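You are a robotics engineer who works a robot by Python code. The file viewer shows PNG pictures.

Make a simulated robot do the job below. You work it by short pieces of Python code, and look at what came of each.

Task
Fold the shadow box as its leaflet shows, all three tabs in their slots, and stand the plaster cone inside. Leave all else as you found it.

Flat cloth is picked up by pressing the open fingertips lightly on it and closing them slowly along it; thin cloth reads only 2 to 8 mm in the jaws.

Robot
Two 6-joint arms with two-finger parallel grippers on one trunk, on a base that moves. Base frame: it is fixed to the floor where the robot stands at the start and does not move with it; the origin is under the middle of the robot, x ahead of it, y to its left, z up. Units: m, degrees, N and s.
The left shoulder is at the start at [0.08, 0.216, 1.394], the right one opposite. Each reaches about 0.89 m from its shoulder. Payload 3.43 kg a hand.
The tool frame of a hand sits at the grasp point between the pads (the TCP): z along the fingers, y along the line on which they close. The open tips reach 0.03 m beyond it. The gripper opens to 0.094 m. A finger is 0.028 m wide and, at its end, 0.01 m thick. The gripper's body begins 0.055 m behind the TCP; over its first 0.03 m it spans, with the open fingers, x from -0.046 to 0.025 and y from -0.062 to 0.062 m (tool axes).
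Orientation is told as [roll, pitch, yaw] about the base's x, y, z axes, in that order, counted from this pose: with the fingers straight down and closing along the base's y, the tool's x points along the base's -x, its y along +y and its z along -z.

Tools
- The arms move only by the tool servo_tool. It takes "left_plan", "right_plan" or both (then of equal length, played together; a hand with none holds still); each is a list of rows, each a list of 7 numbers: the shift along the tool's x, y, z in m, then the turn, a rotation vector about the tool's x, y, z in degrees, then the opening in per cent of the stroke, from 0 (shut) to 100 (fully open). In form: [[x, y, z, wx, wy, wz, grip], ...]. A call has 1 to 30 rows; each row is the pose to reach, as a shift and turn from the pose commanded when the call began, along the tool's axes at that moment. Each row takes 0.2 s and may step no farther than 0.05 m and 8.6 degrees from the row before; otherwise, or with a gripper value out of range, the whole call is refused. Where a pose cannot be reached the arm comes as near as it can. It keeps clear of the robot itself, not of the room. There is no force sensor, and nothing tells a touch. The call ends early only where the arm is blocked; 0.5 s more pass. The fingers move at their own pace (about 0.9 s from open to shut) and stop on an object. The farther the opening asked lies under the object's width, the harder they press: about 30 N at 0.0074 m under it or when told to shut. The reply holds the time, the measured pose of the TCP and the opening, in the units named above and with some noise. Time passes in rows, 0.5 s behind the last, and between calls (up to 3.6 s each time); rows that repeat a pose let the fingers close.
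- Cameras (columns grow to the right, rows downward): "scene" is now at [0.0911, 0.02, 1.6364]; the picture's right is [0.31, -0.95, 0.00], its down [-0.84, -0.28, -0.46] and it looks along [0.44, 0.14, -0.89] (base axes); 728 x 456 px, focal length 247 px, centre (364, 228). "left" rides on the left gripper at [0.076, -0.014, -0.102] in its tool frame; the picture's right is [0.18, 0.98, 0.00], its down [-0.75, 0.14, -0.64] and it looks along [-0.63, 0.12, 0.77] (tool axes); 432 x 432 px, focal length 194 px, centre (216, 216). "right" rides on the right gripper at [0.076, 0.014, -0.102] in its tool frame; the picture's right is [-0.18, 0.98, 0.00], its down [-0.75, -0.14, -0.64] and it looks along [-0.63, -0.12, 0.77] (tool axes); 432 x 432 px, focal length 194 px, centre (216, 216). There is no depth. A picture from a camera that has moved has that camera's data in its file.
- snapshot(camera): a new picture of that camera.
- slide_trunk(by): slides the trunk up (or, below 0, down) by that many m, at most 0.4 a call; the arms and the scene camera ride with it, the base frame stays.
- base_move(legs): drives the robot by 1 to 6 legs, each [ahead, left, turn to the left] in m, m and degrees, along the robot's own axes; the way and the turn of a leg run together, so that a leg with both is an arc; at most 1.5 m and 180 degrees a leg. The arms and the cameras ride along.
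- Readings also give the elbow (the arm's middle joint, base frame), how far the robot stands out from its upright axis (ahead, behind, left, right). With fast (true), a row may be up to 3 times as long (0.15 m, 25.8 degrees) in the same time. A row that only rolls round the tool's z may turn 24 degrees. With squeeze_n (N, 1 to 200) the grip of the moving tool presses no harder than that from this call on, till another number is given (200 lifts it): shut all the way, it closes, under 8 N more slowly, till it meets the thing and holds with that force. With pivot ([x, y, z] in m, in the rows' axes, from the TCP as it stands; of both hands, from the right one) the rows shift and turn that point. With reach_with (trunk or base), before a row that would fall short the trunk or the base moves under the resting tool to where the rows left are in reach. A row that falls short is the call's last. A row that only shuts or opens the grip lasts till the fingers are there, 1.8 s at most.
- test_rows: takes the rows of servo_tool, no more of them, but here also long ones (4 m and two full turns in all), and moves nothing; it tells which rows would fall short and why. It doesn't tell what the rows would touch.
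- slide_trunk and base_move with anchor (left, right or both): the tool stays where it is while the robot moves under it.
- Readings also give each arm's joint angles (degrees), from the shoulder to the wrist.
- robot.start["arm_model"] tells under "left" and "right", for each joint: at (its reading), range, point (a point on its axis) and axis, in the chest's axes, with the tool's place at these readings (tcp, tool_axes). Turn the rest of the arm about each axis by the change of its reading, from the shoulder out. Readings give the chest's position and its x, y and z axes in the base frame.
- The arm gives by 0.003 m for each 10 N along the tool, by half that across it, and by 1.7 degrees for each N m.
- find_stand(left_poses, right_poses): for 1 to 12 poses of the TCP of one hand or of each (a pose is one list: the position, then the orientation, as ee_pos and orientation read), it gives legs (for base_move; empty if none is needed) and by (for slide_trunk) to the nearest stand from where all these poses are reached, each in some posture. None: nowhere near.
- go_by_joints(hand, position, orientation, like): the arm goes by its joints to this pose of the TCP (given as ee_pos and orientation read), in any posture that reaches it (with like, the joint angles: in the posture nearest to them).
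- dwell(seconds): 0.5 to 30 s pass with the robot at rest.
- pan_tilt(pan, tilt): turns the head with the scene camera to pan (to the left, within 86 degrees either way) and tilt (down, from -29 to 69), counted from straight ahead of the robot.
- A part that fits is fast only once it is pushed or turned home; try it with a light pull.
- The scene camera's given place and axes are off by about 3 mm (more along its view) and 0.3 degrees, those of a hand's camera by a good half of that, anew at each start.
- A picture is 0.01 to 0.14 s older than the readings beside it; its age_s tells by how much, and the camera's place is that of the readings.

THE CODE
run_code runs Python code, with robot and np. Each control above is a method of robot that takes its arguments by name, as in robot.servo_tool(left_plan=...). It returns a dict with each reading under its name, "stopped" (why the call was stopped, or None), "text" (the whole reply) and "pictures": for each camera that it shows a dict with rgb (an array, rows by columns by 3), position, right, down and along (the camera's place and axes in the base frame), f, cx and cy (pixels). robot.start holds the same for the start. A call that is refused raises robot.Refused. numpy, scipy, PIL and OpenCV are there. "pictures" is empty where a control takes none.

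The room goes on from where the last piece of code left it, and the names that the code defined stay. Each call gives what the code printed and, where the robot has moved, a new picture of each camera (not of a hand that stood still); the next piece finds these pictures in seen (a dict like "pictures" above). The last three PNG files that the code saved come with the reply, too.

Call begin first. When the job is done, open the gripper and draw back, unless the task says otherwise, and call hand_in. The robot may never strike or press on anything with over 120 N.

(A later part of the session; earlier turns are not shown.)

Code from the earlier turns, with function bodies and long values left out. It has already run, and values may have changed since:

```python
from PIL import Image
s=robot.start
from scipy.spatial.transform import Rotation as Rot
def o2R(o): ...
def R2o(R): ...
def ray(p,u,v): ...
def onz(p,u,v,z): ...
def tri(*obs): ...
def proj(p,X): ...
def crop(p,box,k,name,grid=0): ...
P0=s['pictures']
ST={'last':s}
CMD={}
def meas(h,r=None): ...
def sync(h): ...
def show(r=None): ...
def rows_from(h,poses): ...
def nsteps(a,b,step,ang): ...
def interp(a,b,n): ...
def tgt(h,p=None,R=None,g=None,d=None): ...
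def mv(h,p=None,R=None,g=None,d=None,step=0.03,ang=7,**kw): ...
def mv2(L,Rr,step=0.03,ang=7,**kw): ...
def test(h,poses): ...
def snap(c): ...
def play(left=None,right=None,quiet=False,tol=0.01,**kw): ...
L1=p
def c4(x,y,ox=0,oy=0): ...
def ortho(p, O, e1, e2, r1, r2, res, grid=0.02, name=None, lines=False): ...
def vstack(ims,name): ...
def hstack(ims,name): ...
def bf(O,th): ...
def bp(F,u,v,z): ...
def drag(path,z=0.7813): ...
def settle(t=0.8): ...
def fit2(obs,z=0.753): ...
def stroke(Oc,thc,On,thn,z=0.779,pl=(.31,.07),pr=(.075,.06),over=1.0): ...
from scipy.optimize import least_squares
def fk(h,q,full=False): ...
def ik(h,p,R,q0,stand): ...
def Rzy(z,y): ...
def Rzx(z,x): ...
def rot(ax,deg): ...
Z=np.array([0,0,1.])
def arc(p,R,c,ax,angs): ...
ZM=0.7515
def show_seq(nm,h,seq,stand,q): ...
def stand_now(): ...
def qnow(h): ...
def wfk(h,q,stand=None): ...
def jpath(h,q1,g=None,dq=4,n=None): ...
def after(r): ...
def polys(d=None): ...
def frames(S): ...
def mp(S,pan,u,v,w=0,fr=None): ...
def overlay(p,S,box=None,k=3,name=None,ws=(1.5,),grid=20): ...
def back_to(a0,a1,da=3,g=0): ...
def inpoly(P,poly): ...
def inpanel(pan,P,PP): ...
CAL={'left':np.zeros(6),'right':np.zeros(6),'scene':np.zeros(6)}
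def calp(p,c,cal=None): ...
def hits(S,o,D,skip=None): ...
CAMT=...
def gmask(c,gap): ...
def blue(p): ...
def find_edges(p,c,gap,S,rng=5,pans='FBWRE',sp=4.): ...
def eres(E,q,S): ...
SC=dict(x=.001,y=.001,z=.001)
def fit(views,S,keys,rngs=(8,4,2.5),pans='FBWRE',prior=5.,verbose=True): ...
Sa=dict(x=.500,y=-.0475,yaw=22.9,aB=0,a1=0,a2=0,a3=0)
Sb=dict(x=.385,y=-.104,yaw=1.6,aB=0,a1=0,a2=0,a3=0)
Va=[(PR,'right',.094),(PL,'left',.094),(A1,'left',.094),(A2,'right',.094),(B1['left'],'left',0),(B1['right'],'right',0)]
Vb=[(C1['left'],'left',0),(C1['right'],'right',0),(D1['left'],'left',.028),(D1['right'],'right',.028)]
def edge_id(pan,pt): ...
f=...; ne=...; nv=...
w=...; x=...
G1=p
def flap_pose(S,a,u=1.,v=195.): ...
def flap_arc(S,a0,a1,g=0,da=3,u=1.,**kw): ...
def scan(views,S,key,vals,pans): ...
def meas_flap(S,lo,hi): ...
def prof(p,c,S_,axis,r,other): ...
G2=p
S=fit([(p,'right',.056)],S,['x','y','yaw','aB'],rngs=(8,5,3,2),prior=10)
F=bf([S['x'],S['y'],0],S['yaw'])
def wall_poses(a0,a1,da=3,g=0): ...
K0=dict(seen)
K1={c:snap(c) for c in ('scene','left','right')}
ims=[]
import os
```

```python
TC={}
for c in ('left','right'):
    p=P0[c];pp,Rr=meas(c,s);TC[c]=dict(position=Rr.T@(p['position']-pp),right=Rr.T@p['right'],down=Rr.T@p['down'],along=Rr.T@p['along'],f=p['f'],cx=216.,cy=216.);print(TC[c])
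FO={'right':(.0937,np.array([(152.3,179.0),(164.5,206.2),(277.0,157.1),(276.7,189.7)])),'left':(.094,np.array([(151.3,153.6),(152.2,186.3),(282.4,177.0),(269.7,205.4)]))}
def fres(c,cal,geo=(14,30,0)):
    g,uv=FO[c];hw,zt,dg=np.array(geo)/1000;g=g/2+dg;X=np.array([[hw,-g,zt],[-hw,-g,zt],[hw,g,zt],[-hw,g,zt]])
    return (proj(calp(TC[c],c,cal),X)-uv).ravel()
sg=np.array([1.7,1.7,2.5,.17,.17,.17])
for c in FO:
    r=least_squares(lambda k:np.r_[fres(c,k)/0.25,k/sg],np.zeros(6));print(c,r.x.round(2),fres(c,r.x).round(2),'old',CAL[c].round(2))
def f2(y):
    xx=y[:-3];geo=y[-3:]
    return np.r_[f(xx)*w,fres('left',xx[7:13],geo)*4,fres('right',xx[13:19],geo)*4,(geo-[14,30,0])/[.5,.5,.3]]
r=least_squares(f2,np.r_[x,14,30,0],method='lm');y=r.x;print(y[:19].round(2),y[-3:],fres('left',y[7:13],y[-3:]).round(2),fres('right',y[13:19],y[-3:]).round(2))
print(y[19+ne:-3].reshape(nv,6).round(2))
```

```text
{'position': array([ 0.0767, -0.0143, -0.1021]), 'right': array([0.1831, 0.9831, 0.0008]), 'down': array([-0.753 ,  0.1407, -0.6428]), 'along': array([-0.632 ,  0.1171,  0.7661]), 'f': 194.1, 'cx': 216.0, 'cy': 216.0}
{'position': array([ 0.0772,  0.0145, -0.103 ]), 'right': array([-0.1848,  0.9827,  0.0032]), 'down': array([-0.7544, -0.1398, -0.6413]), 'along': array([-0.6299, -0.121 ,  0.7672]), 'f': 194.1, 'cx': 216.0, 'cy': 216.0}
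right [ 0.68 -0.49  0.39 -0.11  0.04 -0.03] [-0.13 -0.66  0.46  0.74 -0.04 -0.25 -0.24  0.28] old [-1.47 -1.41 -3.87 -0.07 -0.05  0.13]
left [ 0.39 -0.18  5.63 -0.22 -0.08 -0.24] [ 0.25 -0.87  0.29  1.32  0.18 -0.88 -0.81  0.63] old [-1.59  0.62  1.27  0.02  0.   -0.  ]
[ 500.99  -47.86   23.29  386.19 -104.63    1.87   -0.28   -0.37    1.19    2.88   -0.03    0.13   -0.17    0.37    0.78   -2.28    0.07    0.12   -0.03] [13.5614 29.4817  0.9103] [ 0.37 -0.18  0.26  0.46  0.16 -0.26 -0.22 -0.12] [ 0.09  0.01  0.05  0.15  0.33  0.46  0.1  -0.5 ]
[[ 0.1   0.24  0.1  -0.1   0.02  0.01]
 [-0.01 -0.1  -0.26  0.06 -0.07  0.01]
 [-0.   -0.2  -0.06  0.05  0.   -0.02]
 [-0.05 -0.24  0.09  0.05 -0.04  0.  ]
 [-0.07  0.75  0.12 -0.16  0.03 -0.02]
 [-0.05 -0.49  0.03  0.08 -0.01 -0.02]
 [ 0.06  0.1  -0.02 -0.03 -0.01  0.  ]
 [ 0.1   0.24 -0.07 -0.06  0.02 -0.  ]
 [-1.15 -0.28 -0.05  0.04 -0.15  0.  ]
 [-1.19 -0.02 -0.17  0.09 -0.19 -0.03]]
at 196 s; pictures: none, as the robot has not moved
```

```python
def bundle(groups,iters=3):
    # groups: list of (S, keys, views)
    Ss=[dict(g[0]) for g in groups];geo=np.array([14,30,0.])
    for it in range(iters):
        Es=[[find_edges(p,c,gap,S_,4 if it==0 else 2.5) for p,c,gap in g[2]] for S_,g in zip(Ss,groups)]
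        nk=[len(g[1]) for g in groups];nv=sum(len(g[2]) for g in groups)
        def un(x):
            i=15;T=[]
            for S_,g in zip(Ss,groups):
                t=dict(S_)
                for k in g[1]: t[k]=S_[k]+x[i]*SC.get(k,1);i+=1
                T.append(t)
            return T,x[i:].reshape(nv,6)
        def f(x):
            T,vo=un(x);cal={'left':x[:6],'right':x[6:12]};r=[];j=0
            for t,g,EE in zip(T,groups,Es):
                for (p,c,gap),E in zip(g[2],EE):
                    e=eres(E,calp(p,c,cal[c]+vo[j]),t);r.append(e/(1+(e/.7)**2)**.25*0.7);j+=1
            return np.concatenate(r+[x[:6]/sg,x[6:12]/sg,(x[12:15]-[14,30,0])/[.4,.3,.4],fres('left',x[:6],x[12:15])*3,fres('right',x[6:12],x[12:15])*3,(vo/np.array([.3,.3,.3,.08,.08,.08])).ravel()])
        r=least_squares(f,np.r_[CAL['left'],CAL['right'],geo,np.zeros(sum(nk)+6*nv)],method='lm');x=r.x
        Ss,vo=un(x);CAL['left']=x[:6].copy();CAL['right']=x[6:12].copy();geo=x[12:15]
        print(x[:15].round(2),np.median(abs(r.fun)))
    print(vo.round(2));return Ss
_pol=polys
def polys(d=None):
    P=_pol(d);P['W'][1]=[(177.4,20),(230,20),(230,69.6),(177.4,69.6)];D=100.
    P['B']=[[(14.7,D),(129.6,D),(129.6,218.6),(89.5,218.6),(86,227.5),(59,227.5),(55.5,218.6),(14.7,218.6)]]
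    P['F'][1]=[(10.1,13.5),(14.3,13.5),(14.3,37.3),(10.1,37.3)];P['F'][2]=[(10.1,63.3),(14.3,63.3),(14.3,87.2),(10.1,87.2)];return P
CAL['left']=y[7:13].copy();CAL['right']=y[13:19].copy()
Sa.update(x=.501,y=-.048,yaw=23.3);Sb.update(x=.386,y=-.1046,yaw=1.87)
Sg=dict(x=.389,y=-.104,yaw=2.8,aB=49.7,a1=0,a2=0,a3=0)
out=bundle([(Sa,['x','y','yaw'],Va),(Sb,['x','y','yaw'],Vb[:2]),(Sg,['x','y','yaw','aB'],[(G2,'right',.056)])])
print(out)
```

```text
[-0.07  1.44  2.44  0.07  0.07 -0.18  0.78  0.29 -2.88 -0.07  0.01 -0.08 13.64 29.78  1.13] 0.10755745287596193
[ 0.01  1.44  2.37  0.07  0.04 -0.18  0.79  0.29 -2.86 -0.08  0.01 -0.08 13.64 29.78  1.14] 0.0834930407235721
[ 0.04  1.44  2.35  0.06  0.03 -0.18  0.81  0.29 -2.86 -0.08  0.   -0.08 13.64 29.78  1.14] 0.08202940219285511
[[ 0.06  0.19  0.04 -0.07  0.02  0.02]
 [-0.01 -0.05 -0.14  0.03 -0.03 -0.  ]
 [ 0.05 -0.16 -0.06  0.04  0.02 -0.01]
 [-0.09 -0.17 -0.02  0.05 -0.03 -0.01]
 [ 0.01  0.67  0.09 -0.14  0.03 -0.  ]
 [-0.11 -0.39  0.04  0.06 -0.01 -0.04]
 [ 0.02  0.01  0.02  0.    0.01  0.01]
 [-0.03  0.12 -0.16 -0.02  0.   -0.  ]
 [-0.02 -0.02  0.03  0.   -0.01 -0.01]]
[{'x': np.float64(0.5008001348987337), 'y': np.float64(-0.04806036798161345), 'yaw': np.float64(23.301697163929518), 'aB': 0, 'a1': 0, 'a2': 0, 'a3': 0}, {'x': np.float64(0.38555607848833895), 'y': np.float64(-0.10490067359704609), 'yaw': np.float64(1.8503088344493561), 'aB': 0, 'a1': 0, 'a2': 0, 'a3': 0}, {'x': np.float64(0.38984604019303376), 'y': np.float64(-0.10452152961913519), 'yaw': np.float64(2.924932066579638), 'aB': np.float64(50.73565120953254), 'a1': 0, 'a2': 0, 'a3': 0}]
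at 196 s; pictures: none, as the robot has not moved
```

```python
mv('right',g=100,quiet=True)
mv('right',d=-0.05*F[1]+0.01*Z,step=0.02,quiet=True)
mv('right',bp(F,-.09,.07,0.86),Rzx(F[1]*0.9-Z*0.35,-F[2]),g=100);settle()
K2={c:snap(c) for c in ('scene','left','right')}
S=dict(out[2],aB=11,a1=95)
S=fit([(K2['right'],'right',.094),(K2['left'],'left',.066)],S,['x','y','yaw','aB','a1'],rngs=(8,5,3,2),prior=10)
vstack([overlay(calp(K2[c],c),S,(0,0,432,230),3) for c in('left','right')],'b.png')
```

```text
t 200.2 stop None
  left [0.3656 0.0166 0.8495] [78.5, -84.8, -75.9] gap 0.0657 err [ 0.0002  0.0002 -0.0003] J [-19.4, -10.6, 0.0, 120.6, 6.1, -21.1, -10.8]
  right [ 0.4633 -0.1931  0.8586] [68.7, 0.2, 2.4] gap 0.0941 err [ 0.0016 -0.0009 -0.0014] J [20.7, 14.1, 0.0, 107.4, 71.1, -100.1, 30.2]
{'x': 0.3913, 'y': -0.1053, 'yaw': 3.08, 'aB': -0.17, 'a1': 94.45} [('F57B79W88R78E14', 0.3), ('F3B77W58R42E0', 0.27)]
at 201 s; pictures: scene, right, b.png
```

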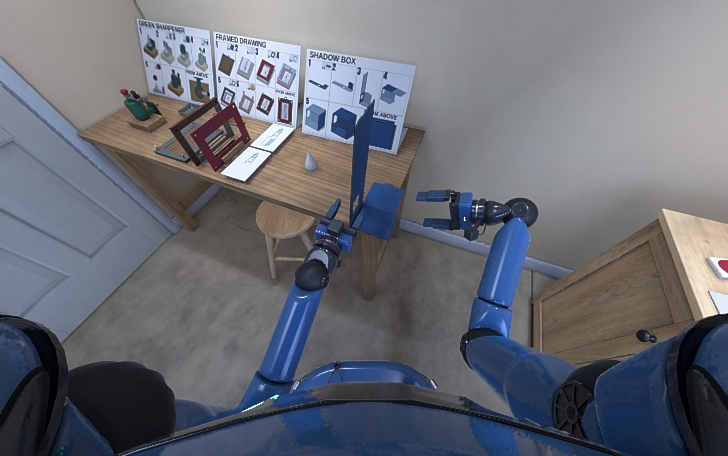

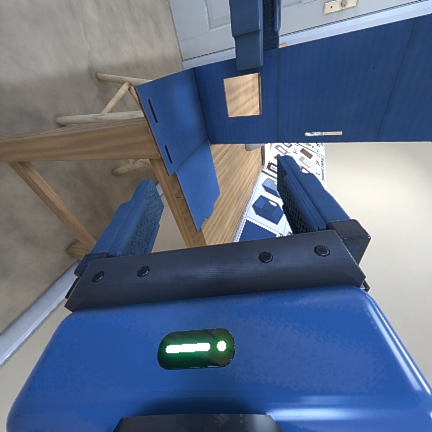

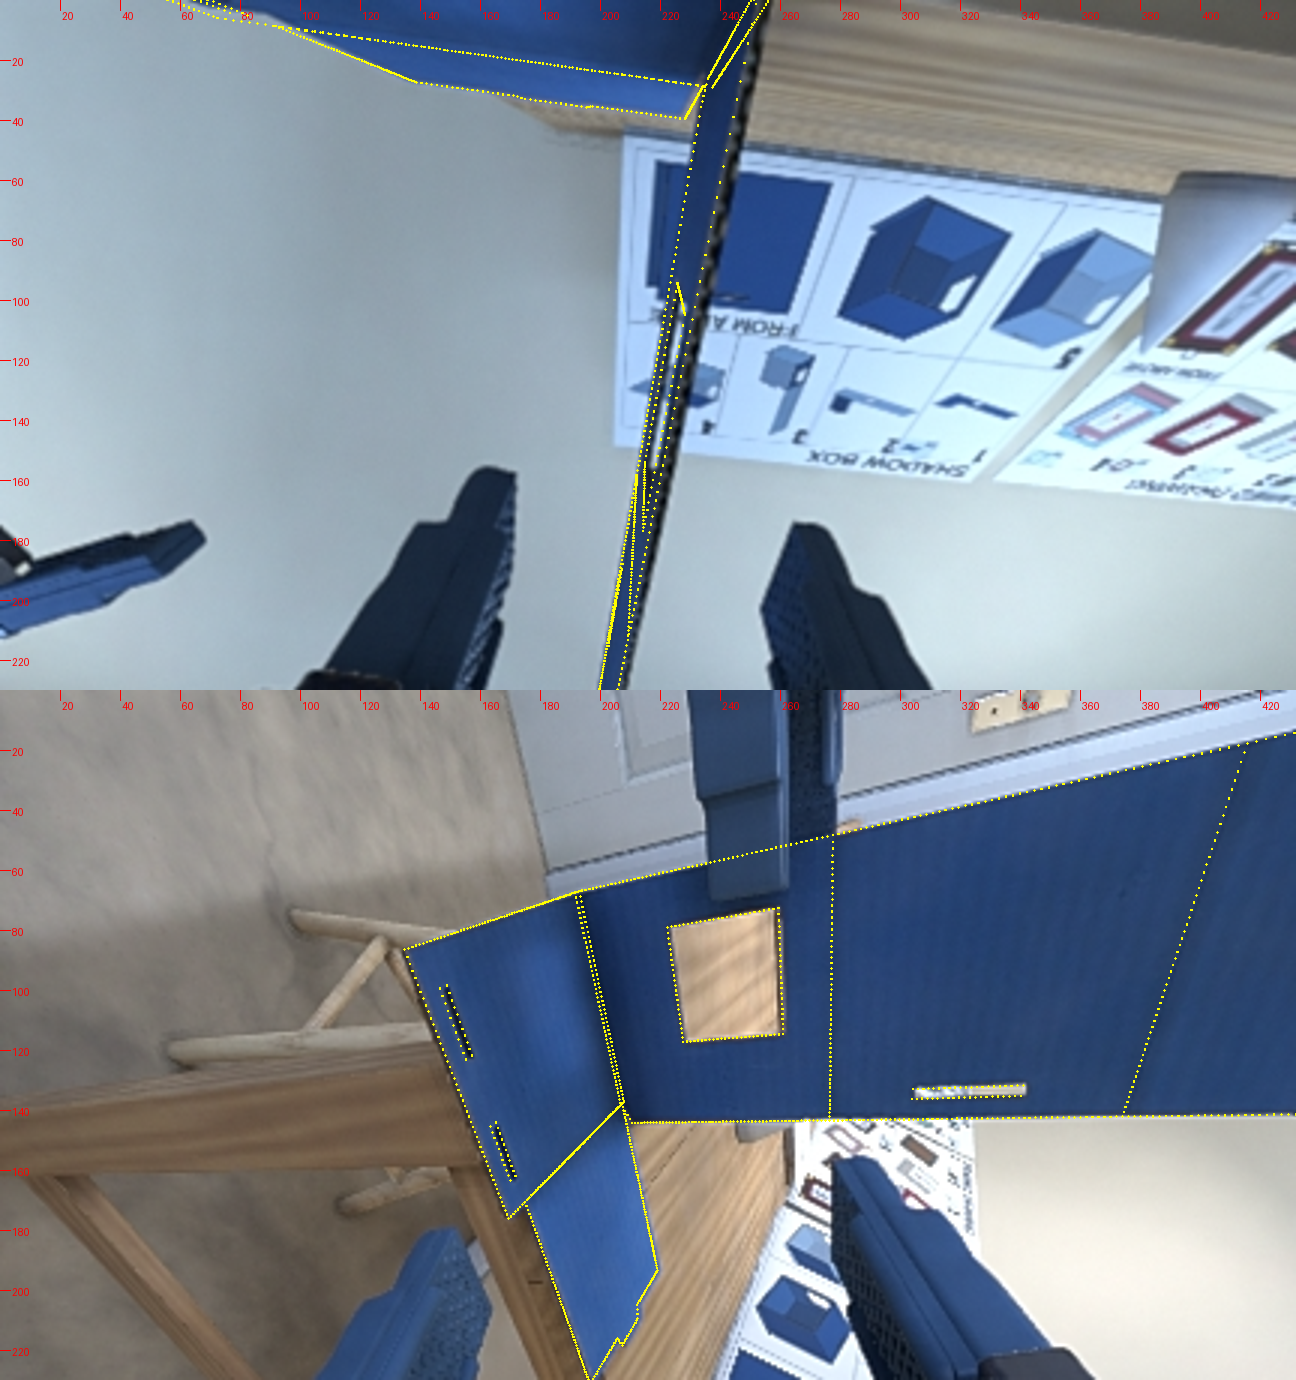

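```python
F=bf([S['x'],S['y'],0],S['yaw']);S['aB']=0
def front_pose(S,pan,u,v,cam,tilt=0,w=0):
    # tool along +v of the panel, camera toward cam*(panel's +u); tilt>0 turns the tool toward the panel's +u
    o,M=frames(S)[pan];R=Rzx(M[:,1]*np.cos(np.radians(tilt))+M[:,0]*np.sin(np.radians(tilt)),cam*M[:,0]);return mp(S,pan,u,v,w),R
LW=(132.2+30,3)
mv('left',*front_pose(S,'W',LW[0],-15,-1),g=50,step=0.015,quiet=True)
mv('left',*front_pose(S,'W',*LW,-1),step=0.008);settle()
RE=(372.3+85,0)
seq=[front_pose(dict(S,a1=a1,a2=a2),'E',*RE,1) for a1,a2 in ((94,0),(90,30),(85,60),(80,90),(72,120),(68,138))]
for q0 in ([-40,0,0,120,-60,-60,-90],[-40,0,0,120,100,60,90],[-40,0,0,120,-60,-60,90]):
    show_seq('R','right',seq,stand_now(),q0);print()
print(qnow('right'))
```

```text
t 203.3 stop None
  left [0.3894 0.0242 0.7806] [91.7, -85.5, -88.5] gap 0.0465 err [ 0.0021 -0.0003 -0.0008] J [-18.5, -8.4, 0.0, 105.7, 20.1, -7.6, -24.4]
  right [ 0.4633 -0.1931  0.8582] [68.9, 0.2, 2.6] gap 0.0941 err [ 0.0016 -0.0009 -0.0018] J [20.7, 14.1, 0.0, 107.3, 71.3, -100.1, 30.1]
   R [0.385 0.004 1.076] [ -49.   28.  116.  -74.  -79. -142.] 
   R [ 0.39  -0.076  1.049] [ -44.   17.  130.  -69.  -77. -119.] 
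   R [ 0.393 -0.131  0.989] [-40.   3. 134. -68. -71. -86.] 
   R [ 0.394 -0.154  0.905] [-38.  -8. 129. -73. -63. -44.] 
   R [ 0.393 -0.136  0.823] [-39. -10. 114. -82. -62.  -5.] 
   R [ 0.392 -0.112  0.773] [-42.  -7. 103. -87. -63.  19.] 

   R [0.385 0.004 1.076] [-49.  28. 116. 106.  78.  38.] 
   R [ 0.39  -0.076  1.049] [-44.  17. 130. 111.  77.  61.] 
   R [ 0.393 -0.131  0.989] [-40.   3. 134. 112.  71.  94.] 
   R [ 0.394 -0.154  0.905] [-38.  -8. 129. 107.  63. 136.] 
   R [ 0.393 -0.136  0.823] [-39. -10. 114.  98.  62. 175.] 
   R [ 0.392 -0.112  0.773] [-42.  -7. 103.  93.  63. 199.] 

   R [0.385 0.004 1.076] [-49.  28. 116. -74. -79. 218.] 
   R [ 0.39  -0.076  1.049] [-44.  17. 130. -69. -77. 241.] 
   R [ 0.393 -0.131  0.989] [-40.   3. 134. -68. -71. 274.] 
   R [ 0.394 -0.154  0.905] [-38.  -8. 129. -73. -63. 316.] 
   R [ 0.393 -0.136  0.823] [-39. -10. 114. -82. -62. 355.] 
   R [ 0.392 -0.112  0.773] [-42.  -7. 103. -87. -63. 379.] 

[  20.7   14.1    0.   107.3   71.3 -100.1   30.1]
at 204 s; pictures: scene, left
```

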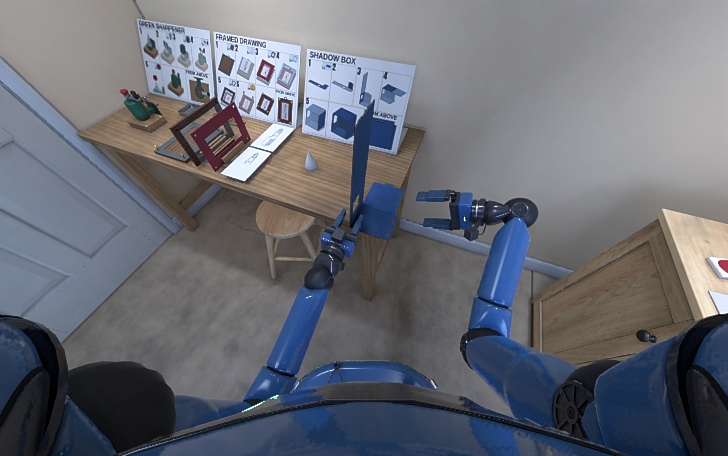

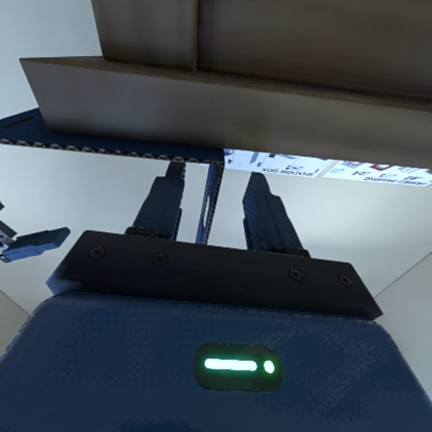

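```python
from scipy.spatial import cKDTree
def boxpts(x,y,z,d=0.008):
    g=[np.linspace(a,b,max(2,int((b-a)/d)+1)) for a,b in (x,y,z)];return np.stack(np.meshgrid(*g),-1).reshape(-1,3)
def handpts(h,gap,fingers=True):
    P=[boxpts((-.046,.025),(-.062,.062),(-.085,-.055)),boxpts((-.046,.035),(-.062,.062),(-.115,-.085)),boxpts((-.04,.04),(-.04,.04),(-.245,-.115),.015),CAMT[h][0]+boxpts((-.02,.025),(-.02,.02),(-.03,.012))]
    if fingers:
        for sgn in (-1,1): P+=[boxpts((-.014,.014),sorted((sgn*gap/2,sgn*(gap/2+.011))),(0.01,.03),.005),boxpts((-.015,.015),sorted((sgn*gap/2,sgn*(gap/2+.02))),(-.055,.01),.005)]
    return np.vstack(P)
def armpts(h,q,stand=None):
    stand=stand or stand_now();Rc=Rot.from_euler('z',stand[2],degrees=True).as_matrix();pts=fk(h,q,True)[2];W=[Rc@p+np.array([stand[0],stand[1],stand[3]]) for p in pts]
    return np.vstack([np.linspace(W[1],W[3],20),np.linspace(W[3],W[5],20)])
def blankpts(S,d=4):
    fr=frames(S);PP=polys();out=[]
    G=np.stack(np.meshgrid(np.arange(.2,494,d),np.arange(.2,228,d)),-1).reshape(-1,2)
    for pan in PP:
        g=G[inpanel(pan,G,PP)];out.append(fr[pan][0]+np.c_[g,np.zeros(len(g))]@fr[pan][1].T/1000)
    return np.vstack(out)
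TF=bf([.403,-.070,0],2.2)
def dtable(X):
    L=np.c_[(X-TF[0])@TF[1],(X-TF[0])@TF[2],X[:,2]];d=np.maximum(np.maximum(np.array([0,0,0.60])-L,L-np.array([1.4,.6,.75])),0);return np.linalg.norm(d,axis=1)
def clear(h,p,R,gap,S,q=None,other=None,fingers=True):
    X=p+handpts(h,gap,fingers)@R.T;T=cKDTree(blankpts(S));o='left' if h=='right' else 'right'
    po,Ro=other or meas(o);Y=cKDTree(po+handpts(o,ST['last'][o+'_finger_gap'])@Ro.T)
    d=dict(table=dtable(X).min(),blank=T.query(X)[0].min(),hand=Y.query(X)[0].min())
    if q is not None:
        A=armpts(h,q);d.update(a_table=dtable(A).min()-.05,a_blank=T.query(A)[0].min()-.05,a_hand=Y.query(A)[0].min()-.05,a_arm=cKDTree(armpts(o,qnow(o))).query(np.vstack([A,X]))[0].min()-.1)
    return {k:int(round(v*1000)) for k,v in d.items()}
def jway(h,ways,g,S,check=True,dq=7):
    qs=[];q0=qnow(h)
    for q1 in ways:
        q1=np.array(q1,float);n=int(np.ceil(np.abs(q1-q0).sum()/dq))+1;qs+=[q0+(q1-q0)*t for t in np.arange(1,n+1)/n];q0=q1
    P=[wfk(h,q)+(g,) for q in qs]
    if check:
        cs=[clear(h,p,R,.00094*g,S,q) for (p,R,_),q in list(zip(P,qs))[::2]];print(len(P),'rows; min clearances',{k:min(c[k] for c in cs) for k in cs[0]})
    return P
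mv('left',g=0,squeeze_n=25)
pre=front_pose(S,'E',RE[0],-70,1);qpre,e=ik('right',*pre,[-49,28,0,116,-74,-79,-142],stand_now());print(qpre,e)
PW=jway('right',[[10,5,0,130,30,-95,-20],[-25,15,0,135,-50,-85,-100],qpre],40,S)
print(np.array([p[0] for p in PW[::5]]))
```

```text
t 205.8 stop None
  left [0.3891 0.0245 0.7807] [91.2, -85.4, -88.5] gap 0.0067 err [ 0.0018 -0.     -0.0007] J [-18.2, -8.4, 0.0, 105.7, 25.6, -8.0, -29.8]
  right [ 0.463  -0.1931  0.8585] [68.9, 0.2, 2.6] gap 0.0941 err [ 0.0013 -0.0009 -0.0015] J [20.7, 14.1, 0.0, 107.3, 71.3, -100.1, 30.1]
[ -58.22     26.035     0.      120.148   -81.2013  -84.1581 -142.1846] 1.7870513344621732e-16
75 rows; min clearances {'table': 114, 'blank': 2, 'hand': 143, 'a_table': 262, 'a_blank': 140, 'a_hand': 113, 'a_arm': 90}
[[ 0.4628 -0.191   0.8565]
 [ 0.4593 -0.187   0.8455]
 [ 0.4567 -0.1881  0.8395]
 [ 0.4545 -0.1939  0.8392]
 [ 0.452  -0.204   0.8446]
 [ 0.4667 -0.1977  0.8527]
 [ 0.4785 -0.1921  0.8681]
 [ 0.4862 -0.1871  0.89  ]
 [ 0.4889 -0.1826  0.9177]
 [ 0.4856 -0.1789  0.95  ]
 [ 0.4757 -0.1764  0.9855]
 [ 0.4584 -0.1572  1.0125]
 [ 0.4325 -0.1118  1.0263]
 [ 0.3981 -0.0687  1.0422]
 [ 0.3554 -0.0296  1.0601]]
at 206 s; pictures: scene, left
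```

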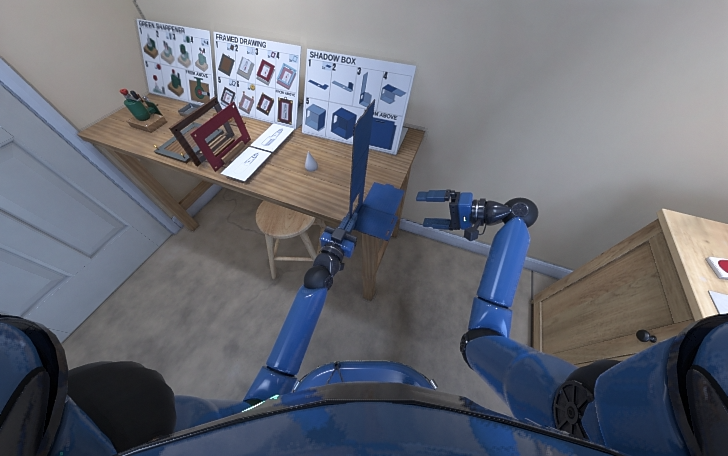

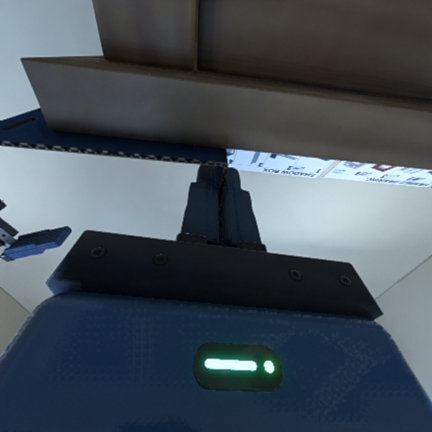

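```python
show(settle(1.0))
qm,e=ik('right',pre[0]-0.13*F[1]-0.03*Z+0.02*F[2],pre[1],qpre,stand_now());print(qm,e)
PW=jway('right',[[10,5,0,130,30,-95,-20],qm,qpre],40,S)
```

```text
t 206.8 stop None
  left [0.3892 0.0244 0.7807] [91.1, -85.5, -88.4] gap 0.0067 err [ 0.0019 -0.0001 -0.0007] J [-18.2, -8.4, 0.0, 105.7, 25.7, -8.0, -29.9]
  right [ 0.4631 -0.1931  0.8584] [68.9, 0.2, 2.6] gap 0.0941 err [ 0.0014 -0.0009 -0.0016] J [20.7, 14.1, 0.0, 107.3, 71.3, -100.1, 30.1]
[ -49.2836    8.3131    0.      141.8712  -72.9314  -80.4591 -147.1717] 3.620167349151089e-16
79 rows; min clearances {'table': 108, 'blank': 33, 'hand': 108, 'a_table': 263, 'a_blank': 181, 'a_hand': 113, 'a_arm': 90}
at 207 s; pictures: scene
```

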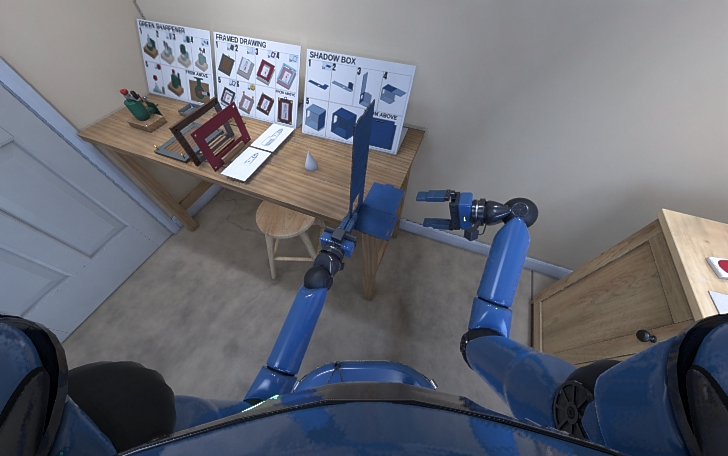

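```python
p=snap('right');q=snap('left')
S3=fit([(p,'right',.094)],dict(S,z=ZM,tu=0,tv=0),['x','y','z','yaw','aB','a1','tu','tv'],rngs=(6,4,3,2),prior=4)
overlay(calp(p,'right'),S,(120,0,300,200),6,'a.png')
crop(q,(160,130,290,260),8,'b.png',10)
```

```text
{'x': 0.3891, 'y': -0.1031, 'z': 0.7524, 'yaw': 2.02, 'aB': 0.41, 'a1': 94.29, 'tu': 0.07, 'tv': 0.1} [('F56B81W95R78E14', 0.05)]
at 207 s; pictures: a.png, b.png
```

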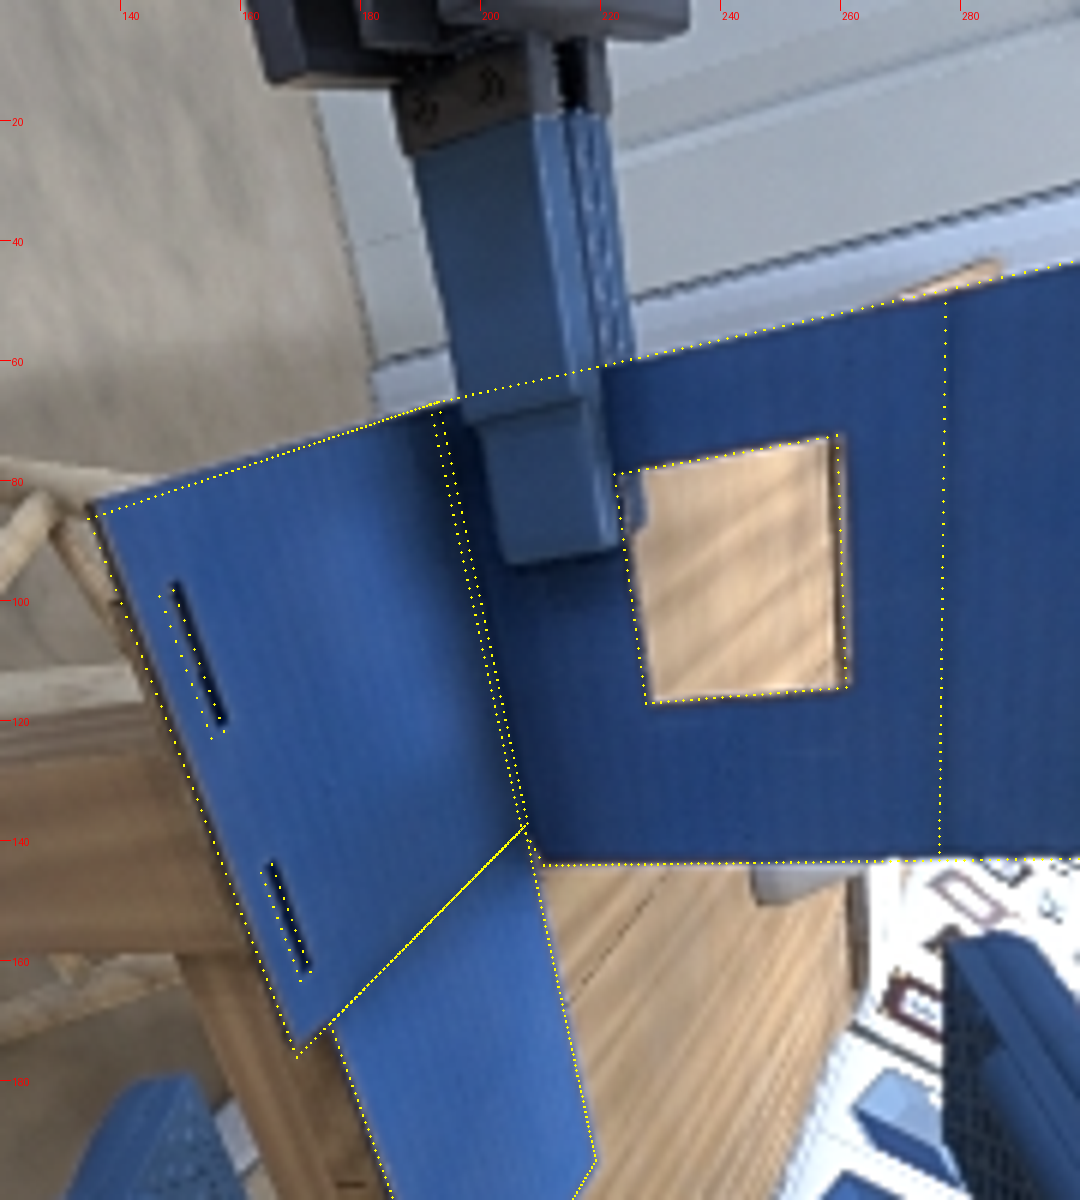

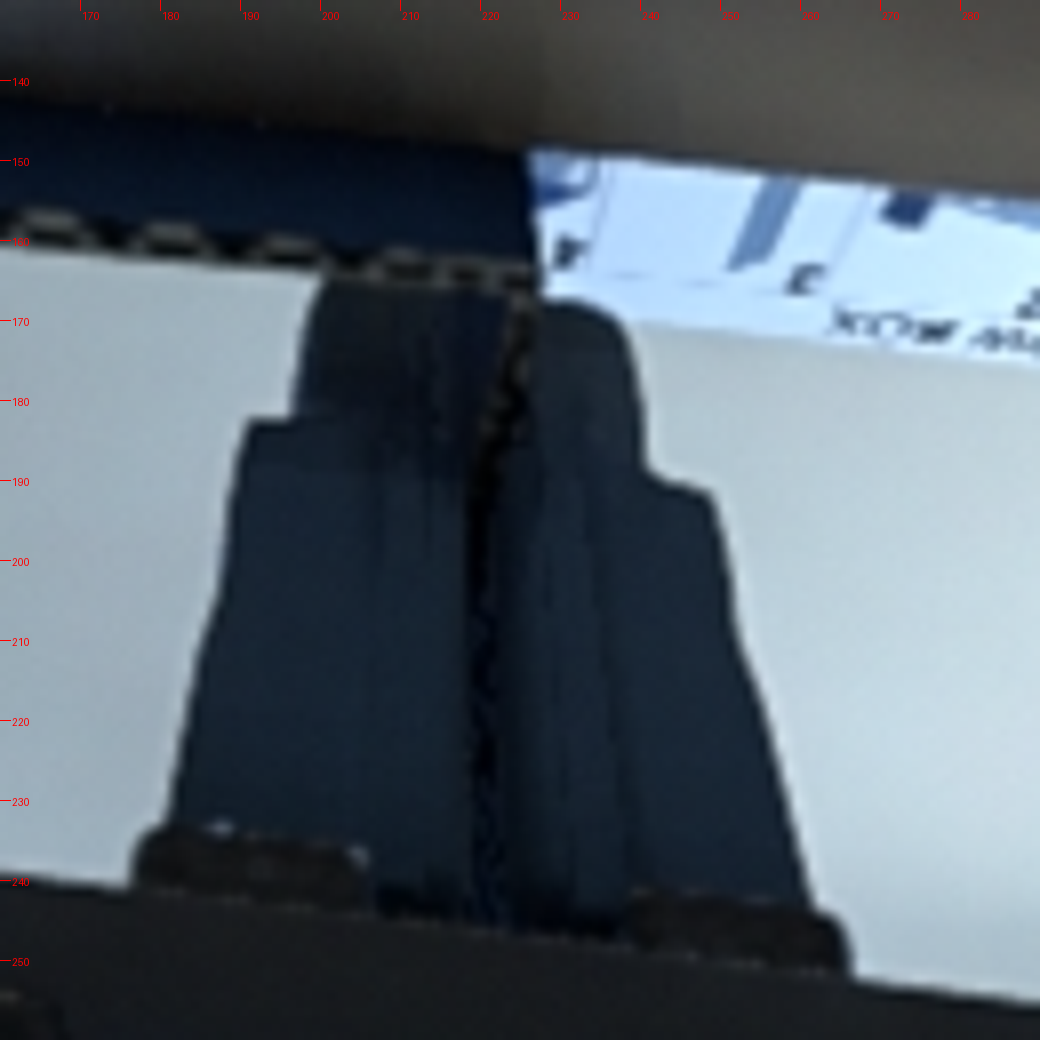

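```python
mv('left',g=15,squeeze_n=200,quiet=True);mv('left',g=0);show(settle(0.6))
p=snap('right');q=snap('left')
S3=fit([(p,'right',.094)],S3,['x','y','z','yaw','aB','a1','tu','tv'],rngs=(6,4,3,2),prior=4)
crop(q,(160,130,290,260),6,'b.png',10)
```

```text
t 208.1 stop None
  left [0.3895 0.0245 0.7809] [90.7, -85.5, -88.0] gap 0.0065 err [ 0.0022 -0.     -0.0005] J [-18.2, -8.3, 0.0, 105.7, 25.3, -8.1, -29.5]
  right [ 0.4631 -0.1931  0.8584] [68.9, 0.2, 2.6] gap 0.0941 err [ 0.0014 -0.0009 -0.0016] J [20.7, 14.1, 0.0, 107.3, 71.3, -100.1, 30.1]
t 208.7 stop None
  left [0.3895 0.0243 0.7809] [90.6, -85.5, -88.0] gap 0.0065 err [ 0.0022 -0.0002 -0.0005] J [-18.2, -8.4, 0.0, 105.7, 25.3, -8.1, -29.6]
  right [ 0.4631 -0.1931  0.8584] [68.9, 0.2, 2.6] gap 0.0941 err [ 0.0014 -0.0009 -0.0016] J [20.7, 14.1, 0.0, 107.3, 71.3, -100.1, 30.1]
{'x': 0.389, 'y': -0.1033, 'z': 0.7522, 'yaw': 1.92, 'aB': 0.41, 'a1': 94.27, 'tu': -0.12, 'tv': 0.08} [('F56B81W95R78E14', 0.06)]
at 209 s; pictures: scene, b.png
```

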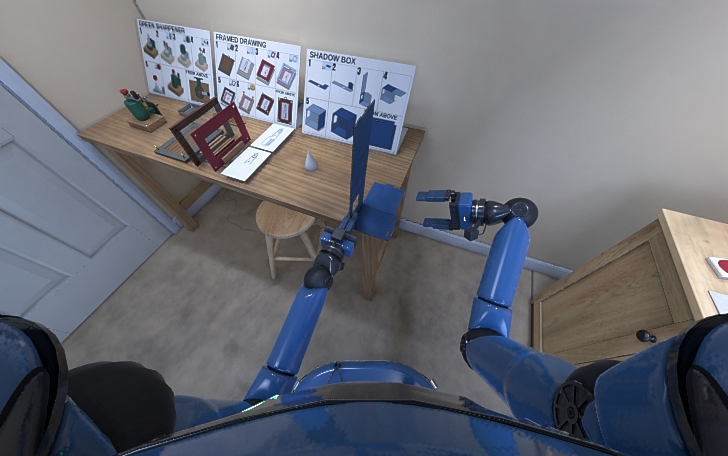

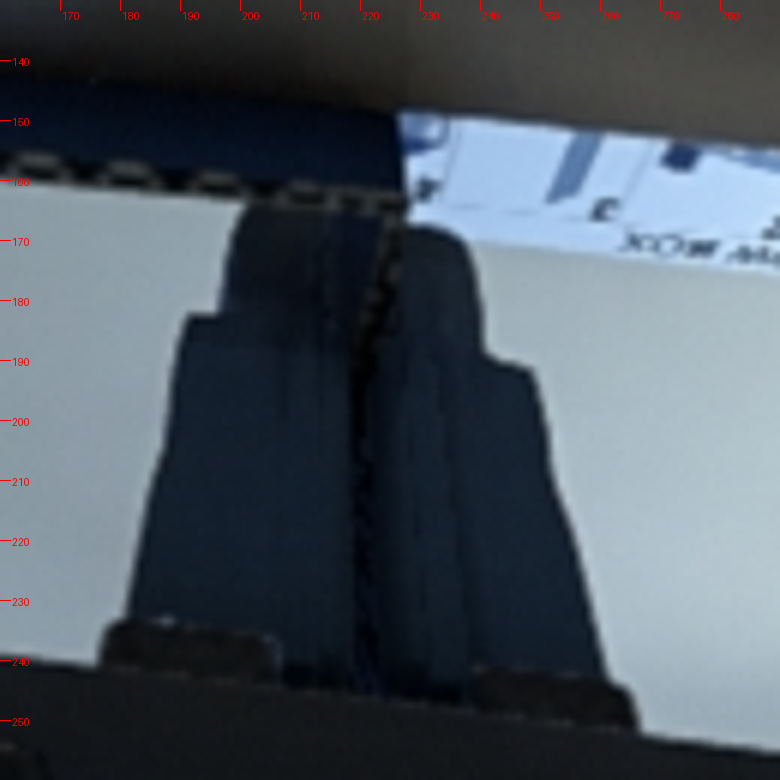

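```python
S=dict(S3,z=ZM,tu=0,tv=0,aB=0);LW=(132.2+32,-12.5)
mv('left',g=20,quiet=True)
mv('left',*front_pose(S,'W',*LW,-1),step=0.006,quiet=True);settle(0.5)
mv('left',g=0,squeeze_n=30);settle(0.6)
p=snap('right')
S3=fit([(p,'right',.094)],S3,['x','y','z','yaw','aB','a1','tu','tv'],rngs=(6,4,3,2),prior=4)
overlay(calp(p,'right'),S3,(120,0,300,200),4,'a.png')
```

```text
t 211.8 stop None
  left [0.3717 0.0265 0.7842] [89.5, -85.5, -87.8] gap 0.0018 err [-0.0004  0.0005  0.0008] J [-16.8, -10.7, 0.0, 108.3, 37.4, -9.6, -41.4]
  right [ 0.4631 -0.1931  0.8584] [68.9, 0.2, 2.6] gap 0.0941 err [ 0.0014 -0.0009 -0.0016] J [20.7, 14.1, 0.0, 107.3, 71.3, -100.1, 30.1]
{'x': 0.3887, 'y': -0.1008, 'z': 0.7521, 'yaw': 1.68, 'aB': 0.45, 'a1': 94.22, 'tu': -0.19, 'tv': 0.07} [('F56B81W99R78E14', 0.06)]
at 212 s; pictures: scene, left, a.png
```

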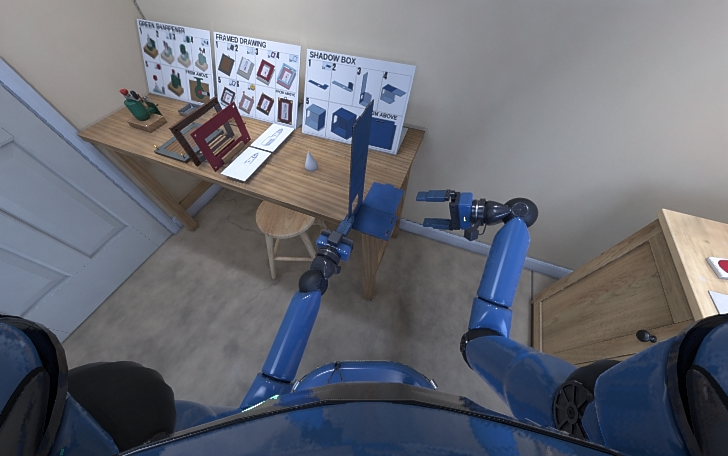

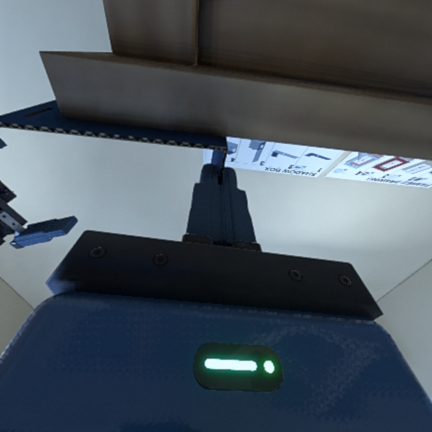

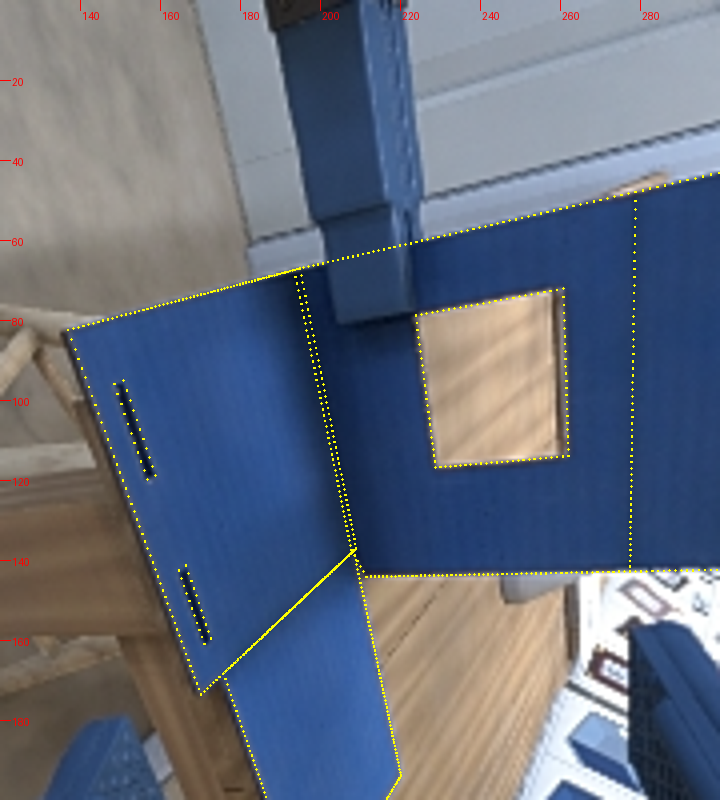

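```python
S=dict(S3,z=ZM,tu=0,tv=0,aB=0)
def local(S,pan,X): o,M=frames(S)[pan];return M.T@(X-o)*1000
l=local(S,'W',meas('left')[0]);print(l);S['y']-=l[2]/1000;print(local(S,'W',meas('left')[0]),S)
F=bf([S['x'],S['y'],0],S['yaw'])
pre=front_pose(S,'E',RE[0],-70,1);qpre,e=ik('right',*pre,qpre,stand_now())
PW=jway('right',[[10,5,0,130,30,-95,-20],qm,qpre],40,S)
play(right=PW);settle()
p=snap('right')
S4=fit([(p,'right',.038)],S,['a2','a3','a1','x','yaw'],rngs=(8,5,3),prior=2)
overlay(calp(p,'right'),S,(100,0,340,260),4,'a.png')
```

```text
[165.1372 -13.2389   2.0051]
[164.9896 -13.1802   0.0063] {'x': np.float64(0.38866995892235706), 'y': np.float64(-0.1028372301675383), 'yaw': np.float64(1.6758605824533084), 'aB': 0, 'a1': np.float64(94.22464967154401), 'a2': 0, 'a3': 0, 'z': 0.7515, 'tv': 0, 'tu': 0}
80 rows; min clearances {'table': 108, 'blank': 30, 'hand': 113, 'a_table': 263, 'a_blank': 184, 'a_hand': 109, 'a_arm': 95}
PROBLEM None
clock: 229.2
left_ee_pos: [0.3716, 0.0267, 0.7841]
left_orientation: [89.4, -85.6, -87.8]
left_finger_gap: 0.0018
left_joint angles: [-16.8, -10.7, 0.0, 108.3, 37.4, -9.6, -41.4]
left_elbow: [-0.1495, -0.0204, 0.7794]
right_ee_pos: [0.3237, -0.0109, 1.0703]
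right_orientation: [-87.5, 85.7, 94.1]
right_finger_gap: 0.0381
right_joint angles: [-57.1, 25.3, 0.0, 120.3, -81.5, -84.4, -141.8]
right_elbow: [0.0828, -0.2249, 0.8282]
right hand out of reach, approached as far as the arm can: row 19 (row 19: the arm would meet the robot's body; short by 0.005 m and 0.0 degrees)
right joints allow a turn about the tool's z of: [310.0, -30.0]
trunk travel left (down, up): [-0.472, 0.368]
robot x, y, heading: [-0.1026, -0.2459, 24.3]
stands out: [0.578, 0.398, 0.347, 0.35]
chest position: [-0.1025, -0.2456, 1.1415]
chest axes: [[0.9113, 0.4118, -0.0001], [-0.4118, 0.9113, -0.0002], [0.0, 0.0002, 1.0]]
head pan, tilt: [0.1, 55.1]
t 229.2 stop None
  left [0.3716 0.0267 0.7841] [89.4, -85.6, -87.8] gap 0.0018 err [-0.0005  0.0007  0.0007] J [-16.8, -10.7, 0.0, 108.3, 37.4, -9.6, -41.4]
  right [ 0.3237 -0.0109  1.0703] [-87.5, 85.7, 94.1] gap 0.0381 err [ 0.0082 -0.0142 -0.0054] J [-57.1, 25.3, 0.0, 120.3, -81.5, -84.4, -141.8]
Traceback (most recent call last):
  File "code52", line 7, in <module>
    play(right=PW);settle()
    ~~~~^^^^^^^^^^
  File "code5", line 18, in play
    raise RuntimeError('move fell short')
RuntimeError: move fell short
at 229 s; pictures: scene, right
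```

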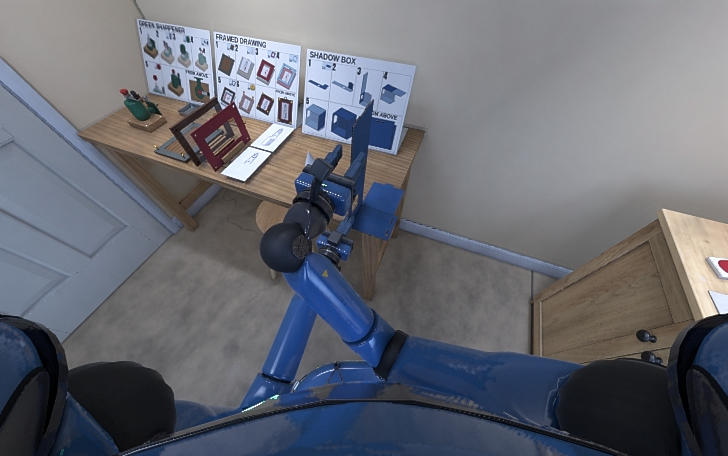

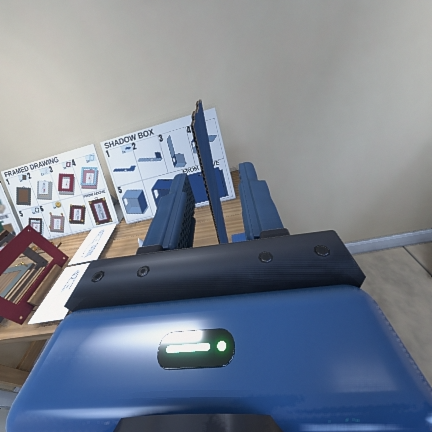

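```python
settle();sync('right');p=snap('right')
S4=fit([(p,'right',.038)],S,['a2','a3','a1','x','yaw'],rngs=(8,5,3),prior=2)
overlay(calp(p,'right'),S4,(100,60,340,260),4,'a.png')
RE=(372.3+85,-13)
def epose(S,a1,a2,a3=0,g=0): return front_pose(dict(S,a1=a1,a2=a2,a3=a3),'E',*RE,1)+(g,)
print(local(S4,'E',meas('right')[0]),local(S,'E',meas('right')[0]))
test('right',[epose(S,94.2,0,0,40)]+[epose(S,94.2-(26*max(0,a-60)/78),a,0,40) for a in np.linspace(5,138,28)])
```

```text
{'a2': -0.39, 'a3': 0.13, 'a1': 95.28, 'x': 0.3877, 'yaw': 2.2} [('F0B0W0R19E55', 0.18)]
[452.6941 -60.2845   9.6075] [452.5641 -62.1535  14.845 ]
every row is in reach
at 230 s; pictures: scene, a.png
```

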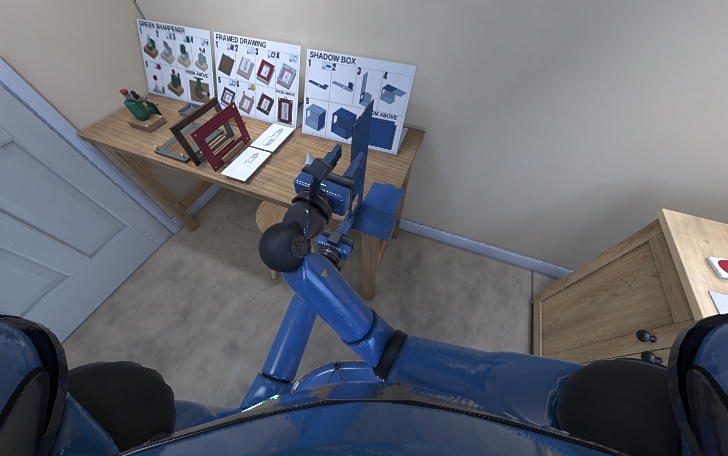

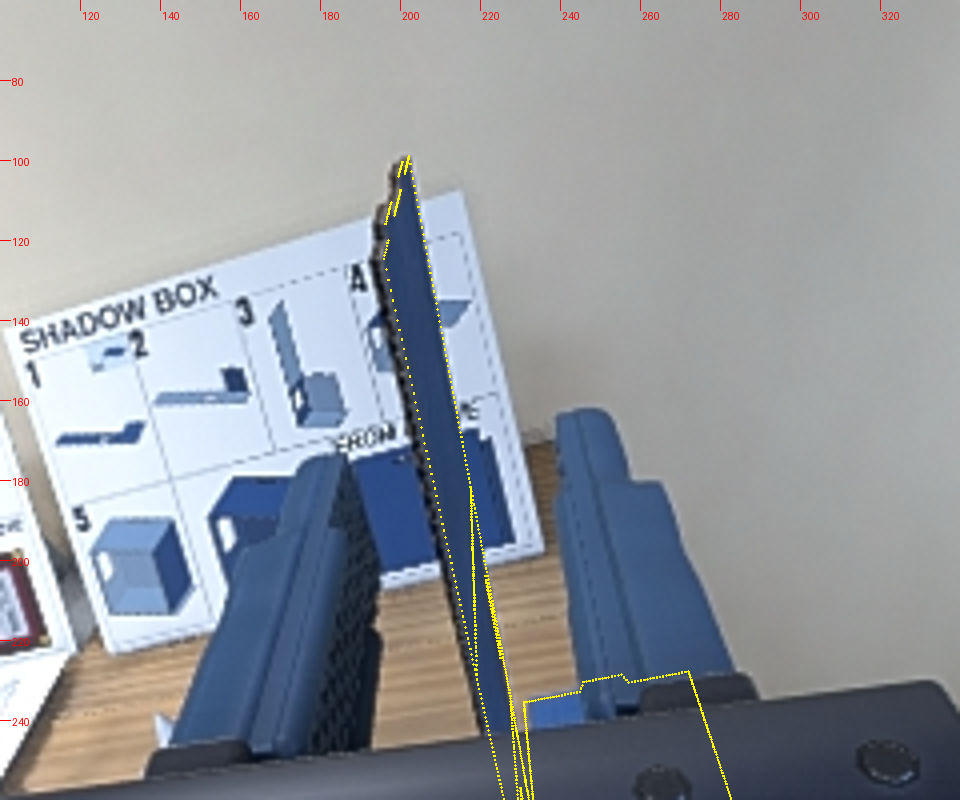

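```python
mv('right',*epose(S,94.2,0.8)[:2],g=40,step=0.012,quiet=True)
mv('right',g=4,squeeze_n=10);
play(right=[epose(S,94.2,a,0,4) for a in np.linspace(2,60,25)]);settle(0.6)
overlay(snap('scene'),dict(S,a2=60),(300,80,520,280),5,'a.png')
```

```text
t 234.2 stop None
  left [0.3716 0.0267 0.7842] [89.3, -85.7, -87.7] gap 0.0018 err [-0.0005  0.0007  0.0008] J [-16.8, -10.7, 0.0, 108.3, 37.4, -9.6, -41.4]
  right [0.3707 0.0036 1.074 ] [-87.7, 84.8, 94.0] gap 0.0061 err [-0.0019  0.0013 -0.0015] J [-50.8, 28.3, 0.0, 115.7, -76.5, -80.6, -139.9]
t 239.5 stop None
  left [0.3717 0.0263 0.7847] [91.4, -85.7, -89.8] gap 0.0018 err [-0.0004  0.0003  0.0013] J [-16.8, -10.6, 0.0, 108.3, 38.2, -9.5, -42.1]
  right [ 0.377  -0.1646  0.9611] [-90.3, 25.8, 91.7] gap 0.0034 err [-0.0005 -0.0002  0.0006] J [-40.2, -5.4, 0.0, 136.7, -71.4, -69.6, -70.4]
at 240 s; pictures: scene, right, a.png
```

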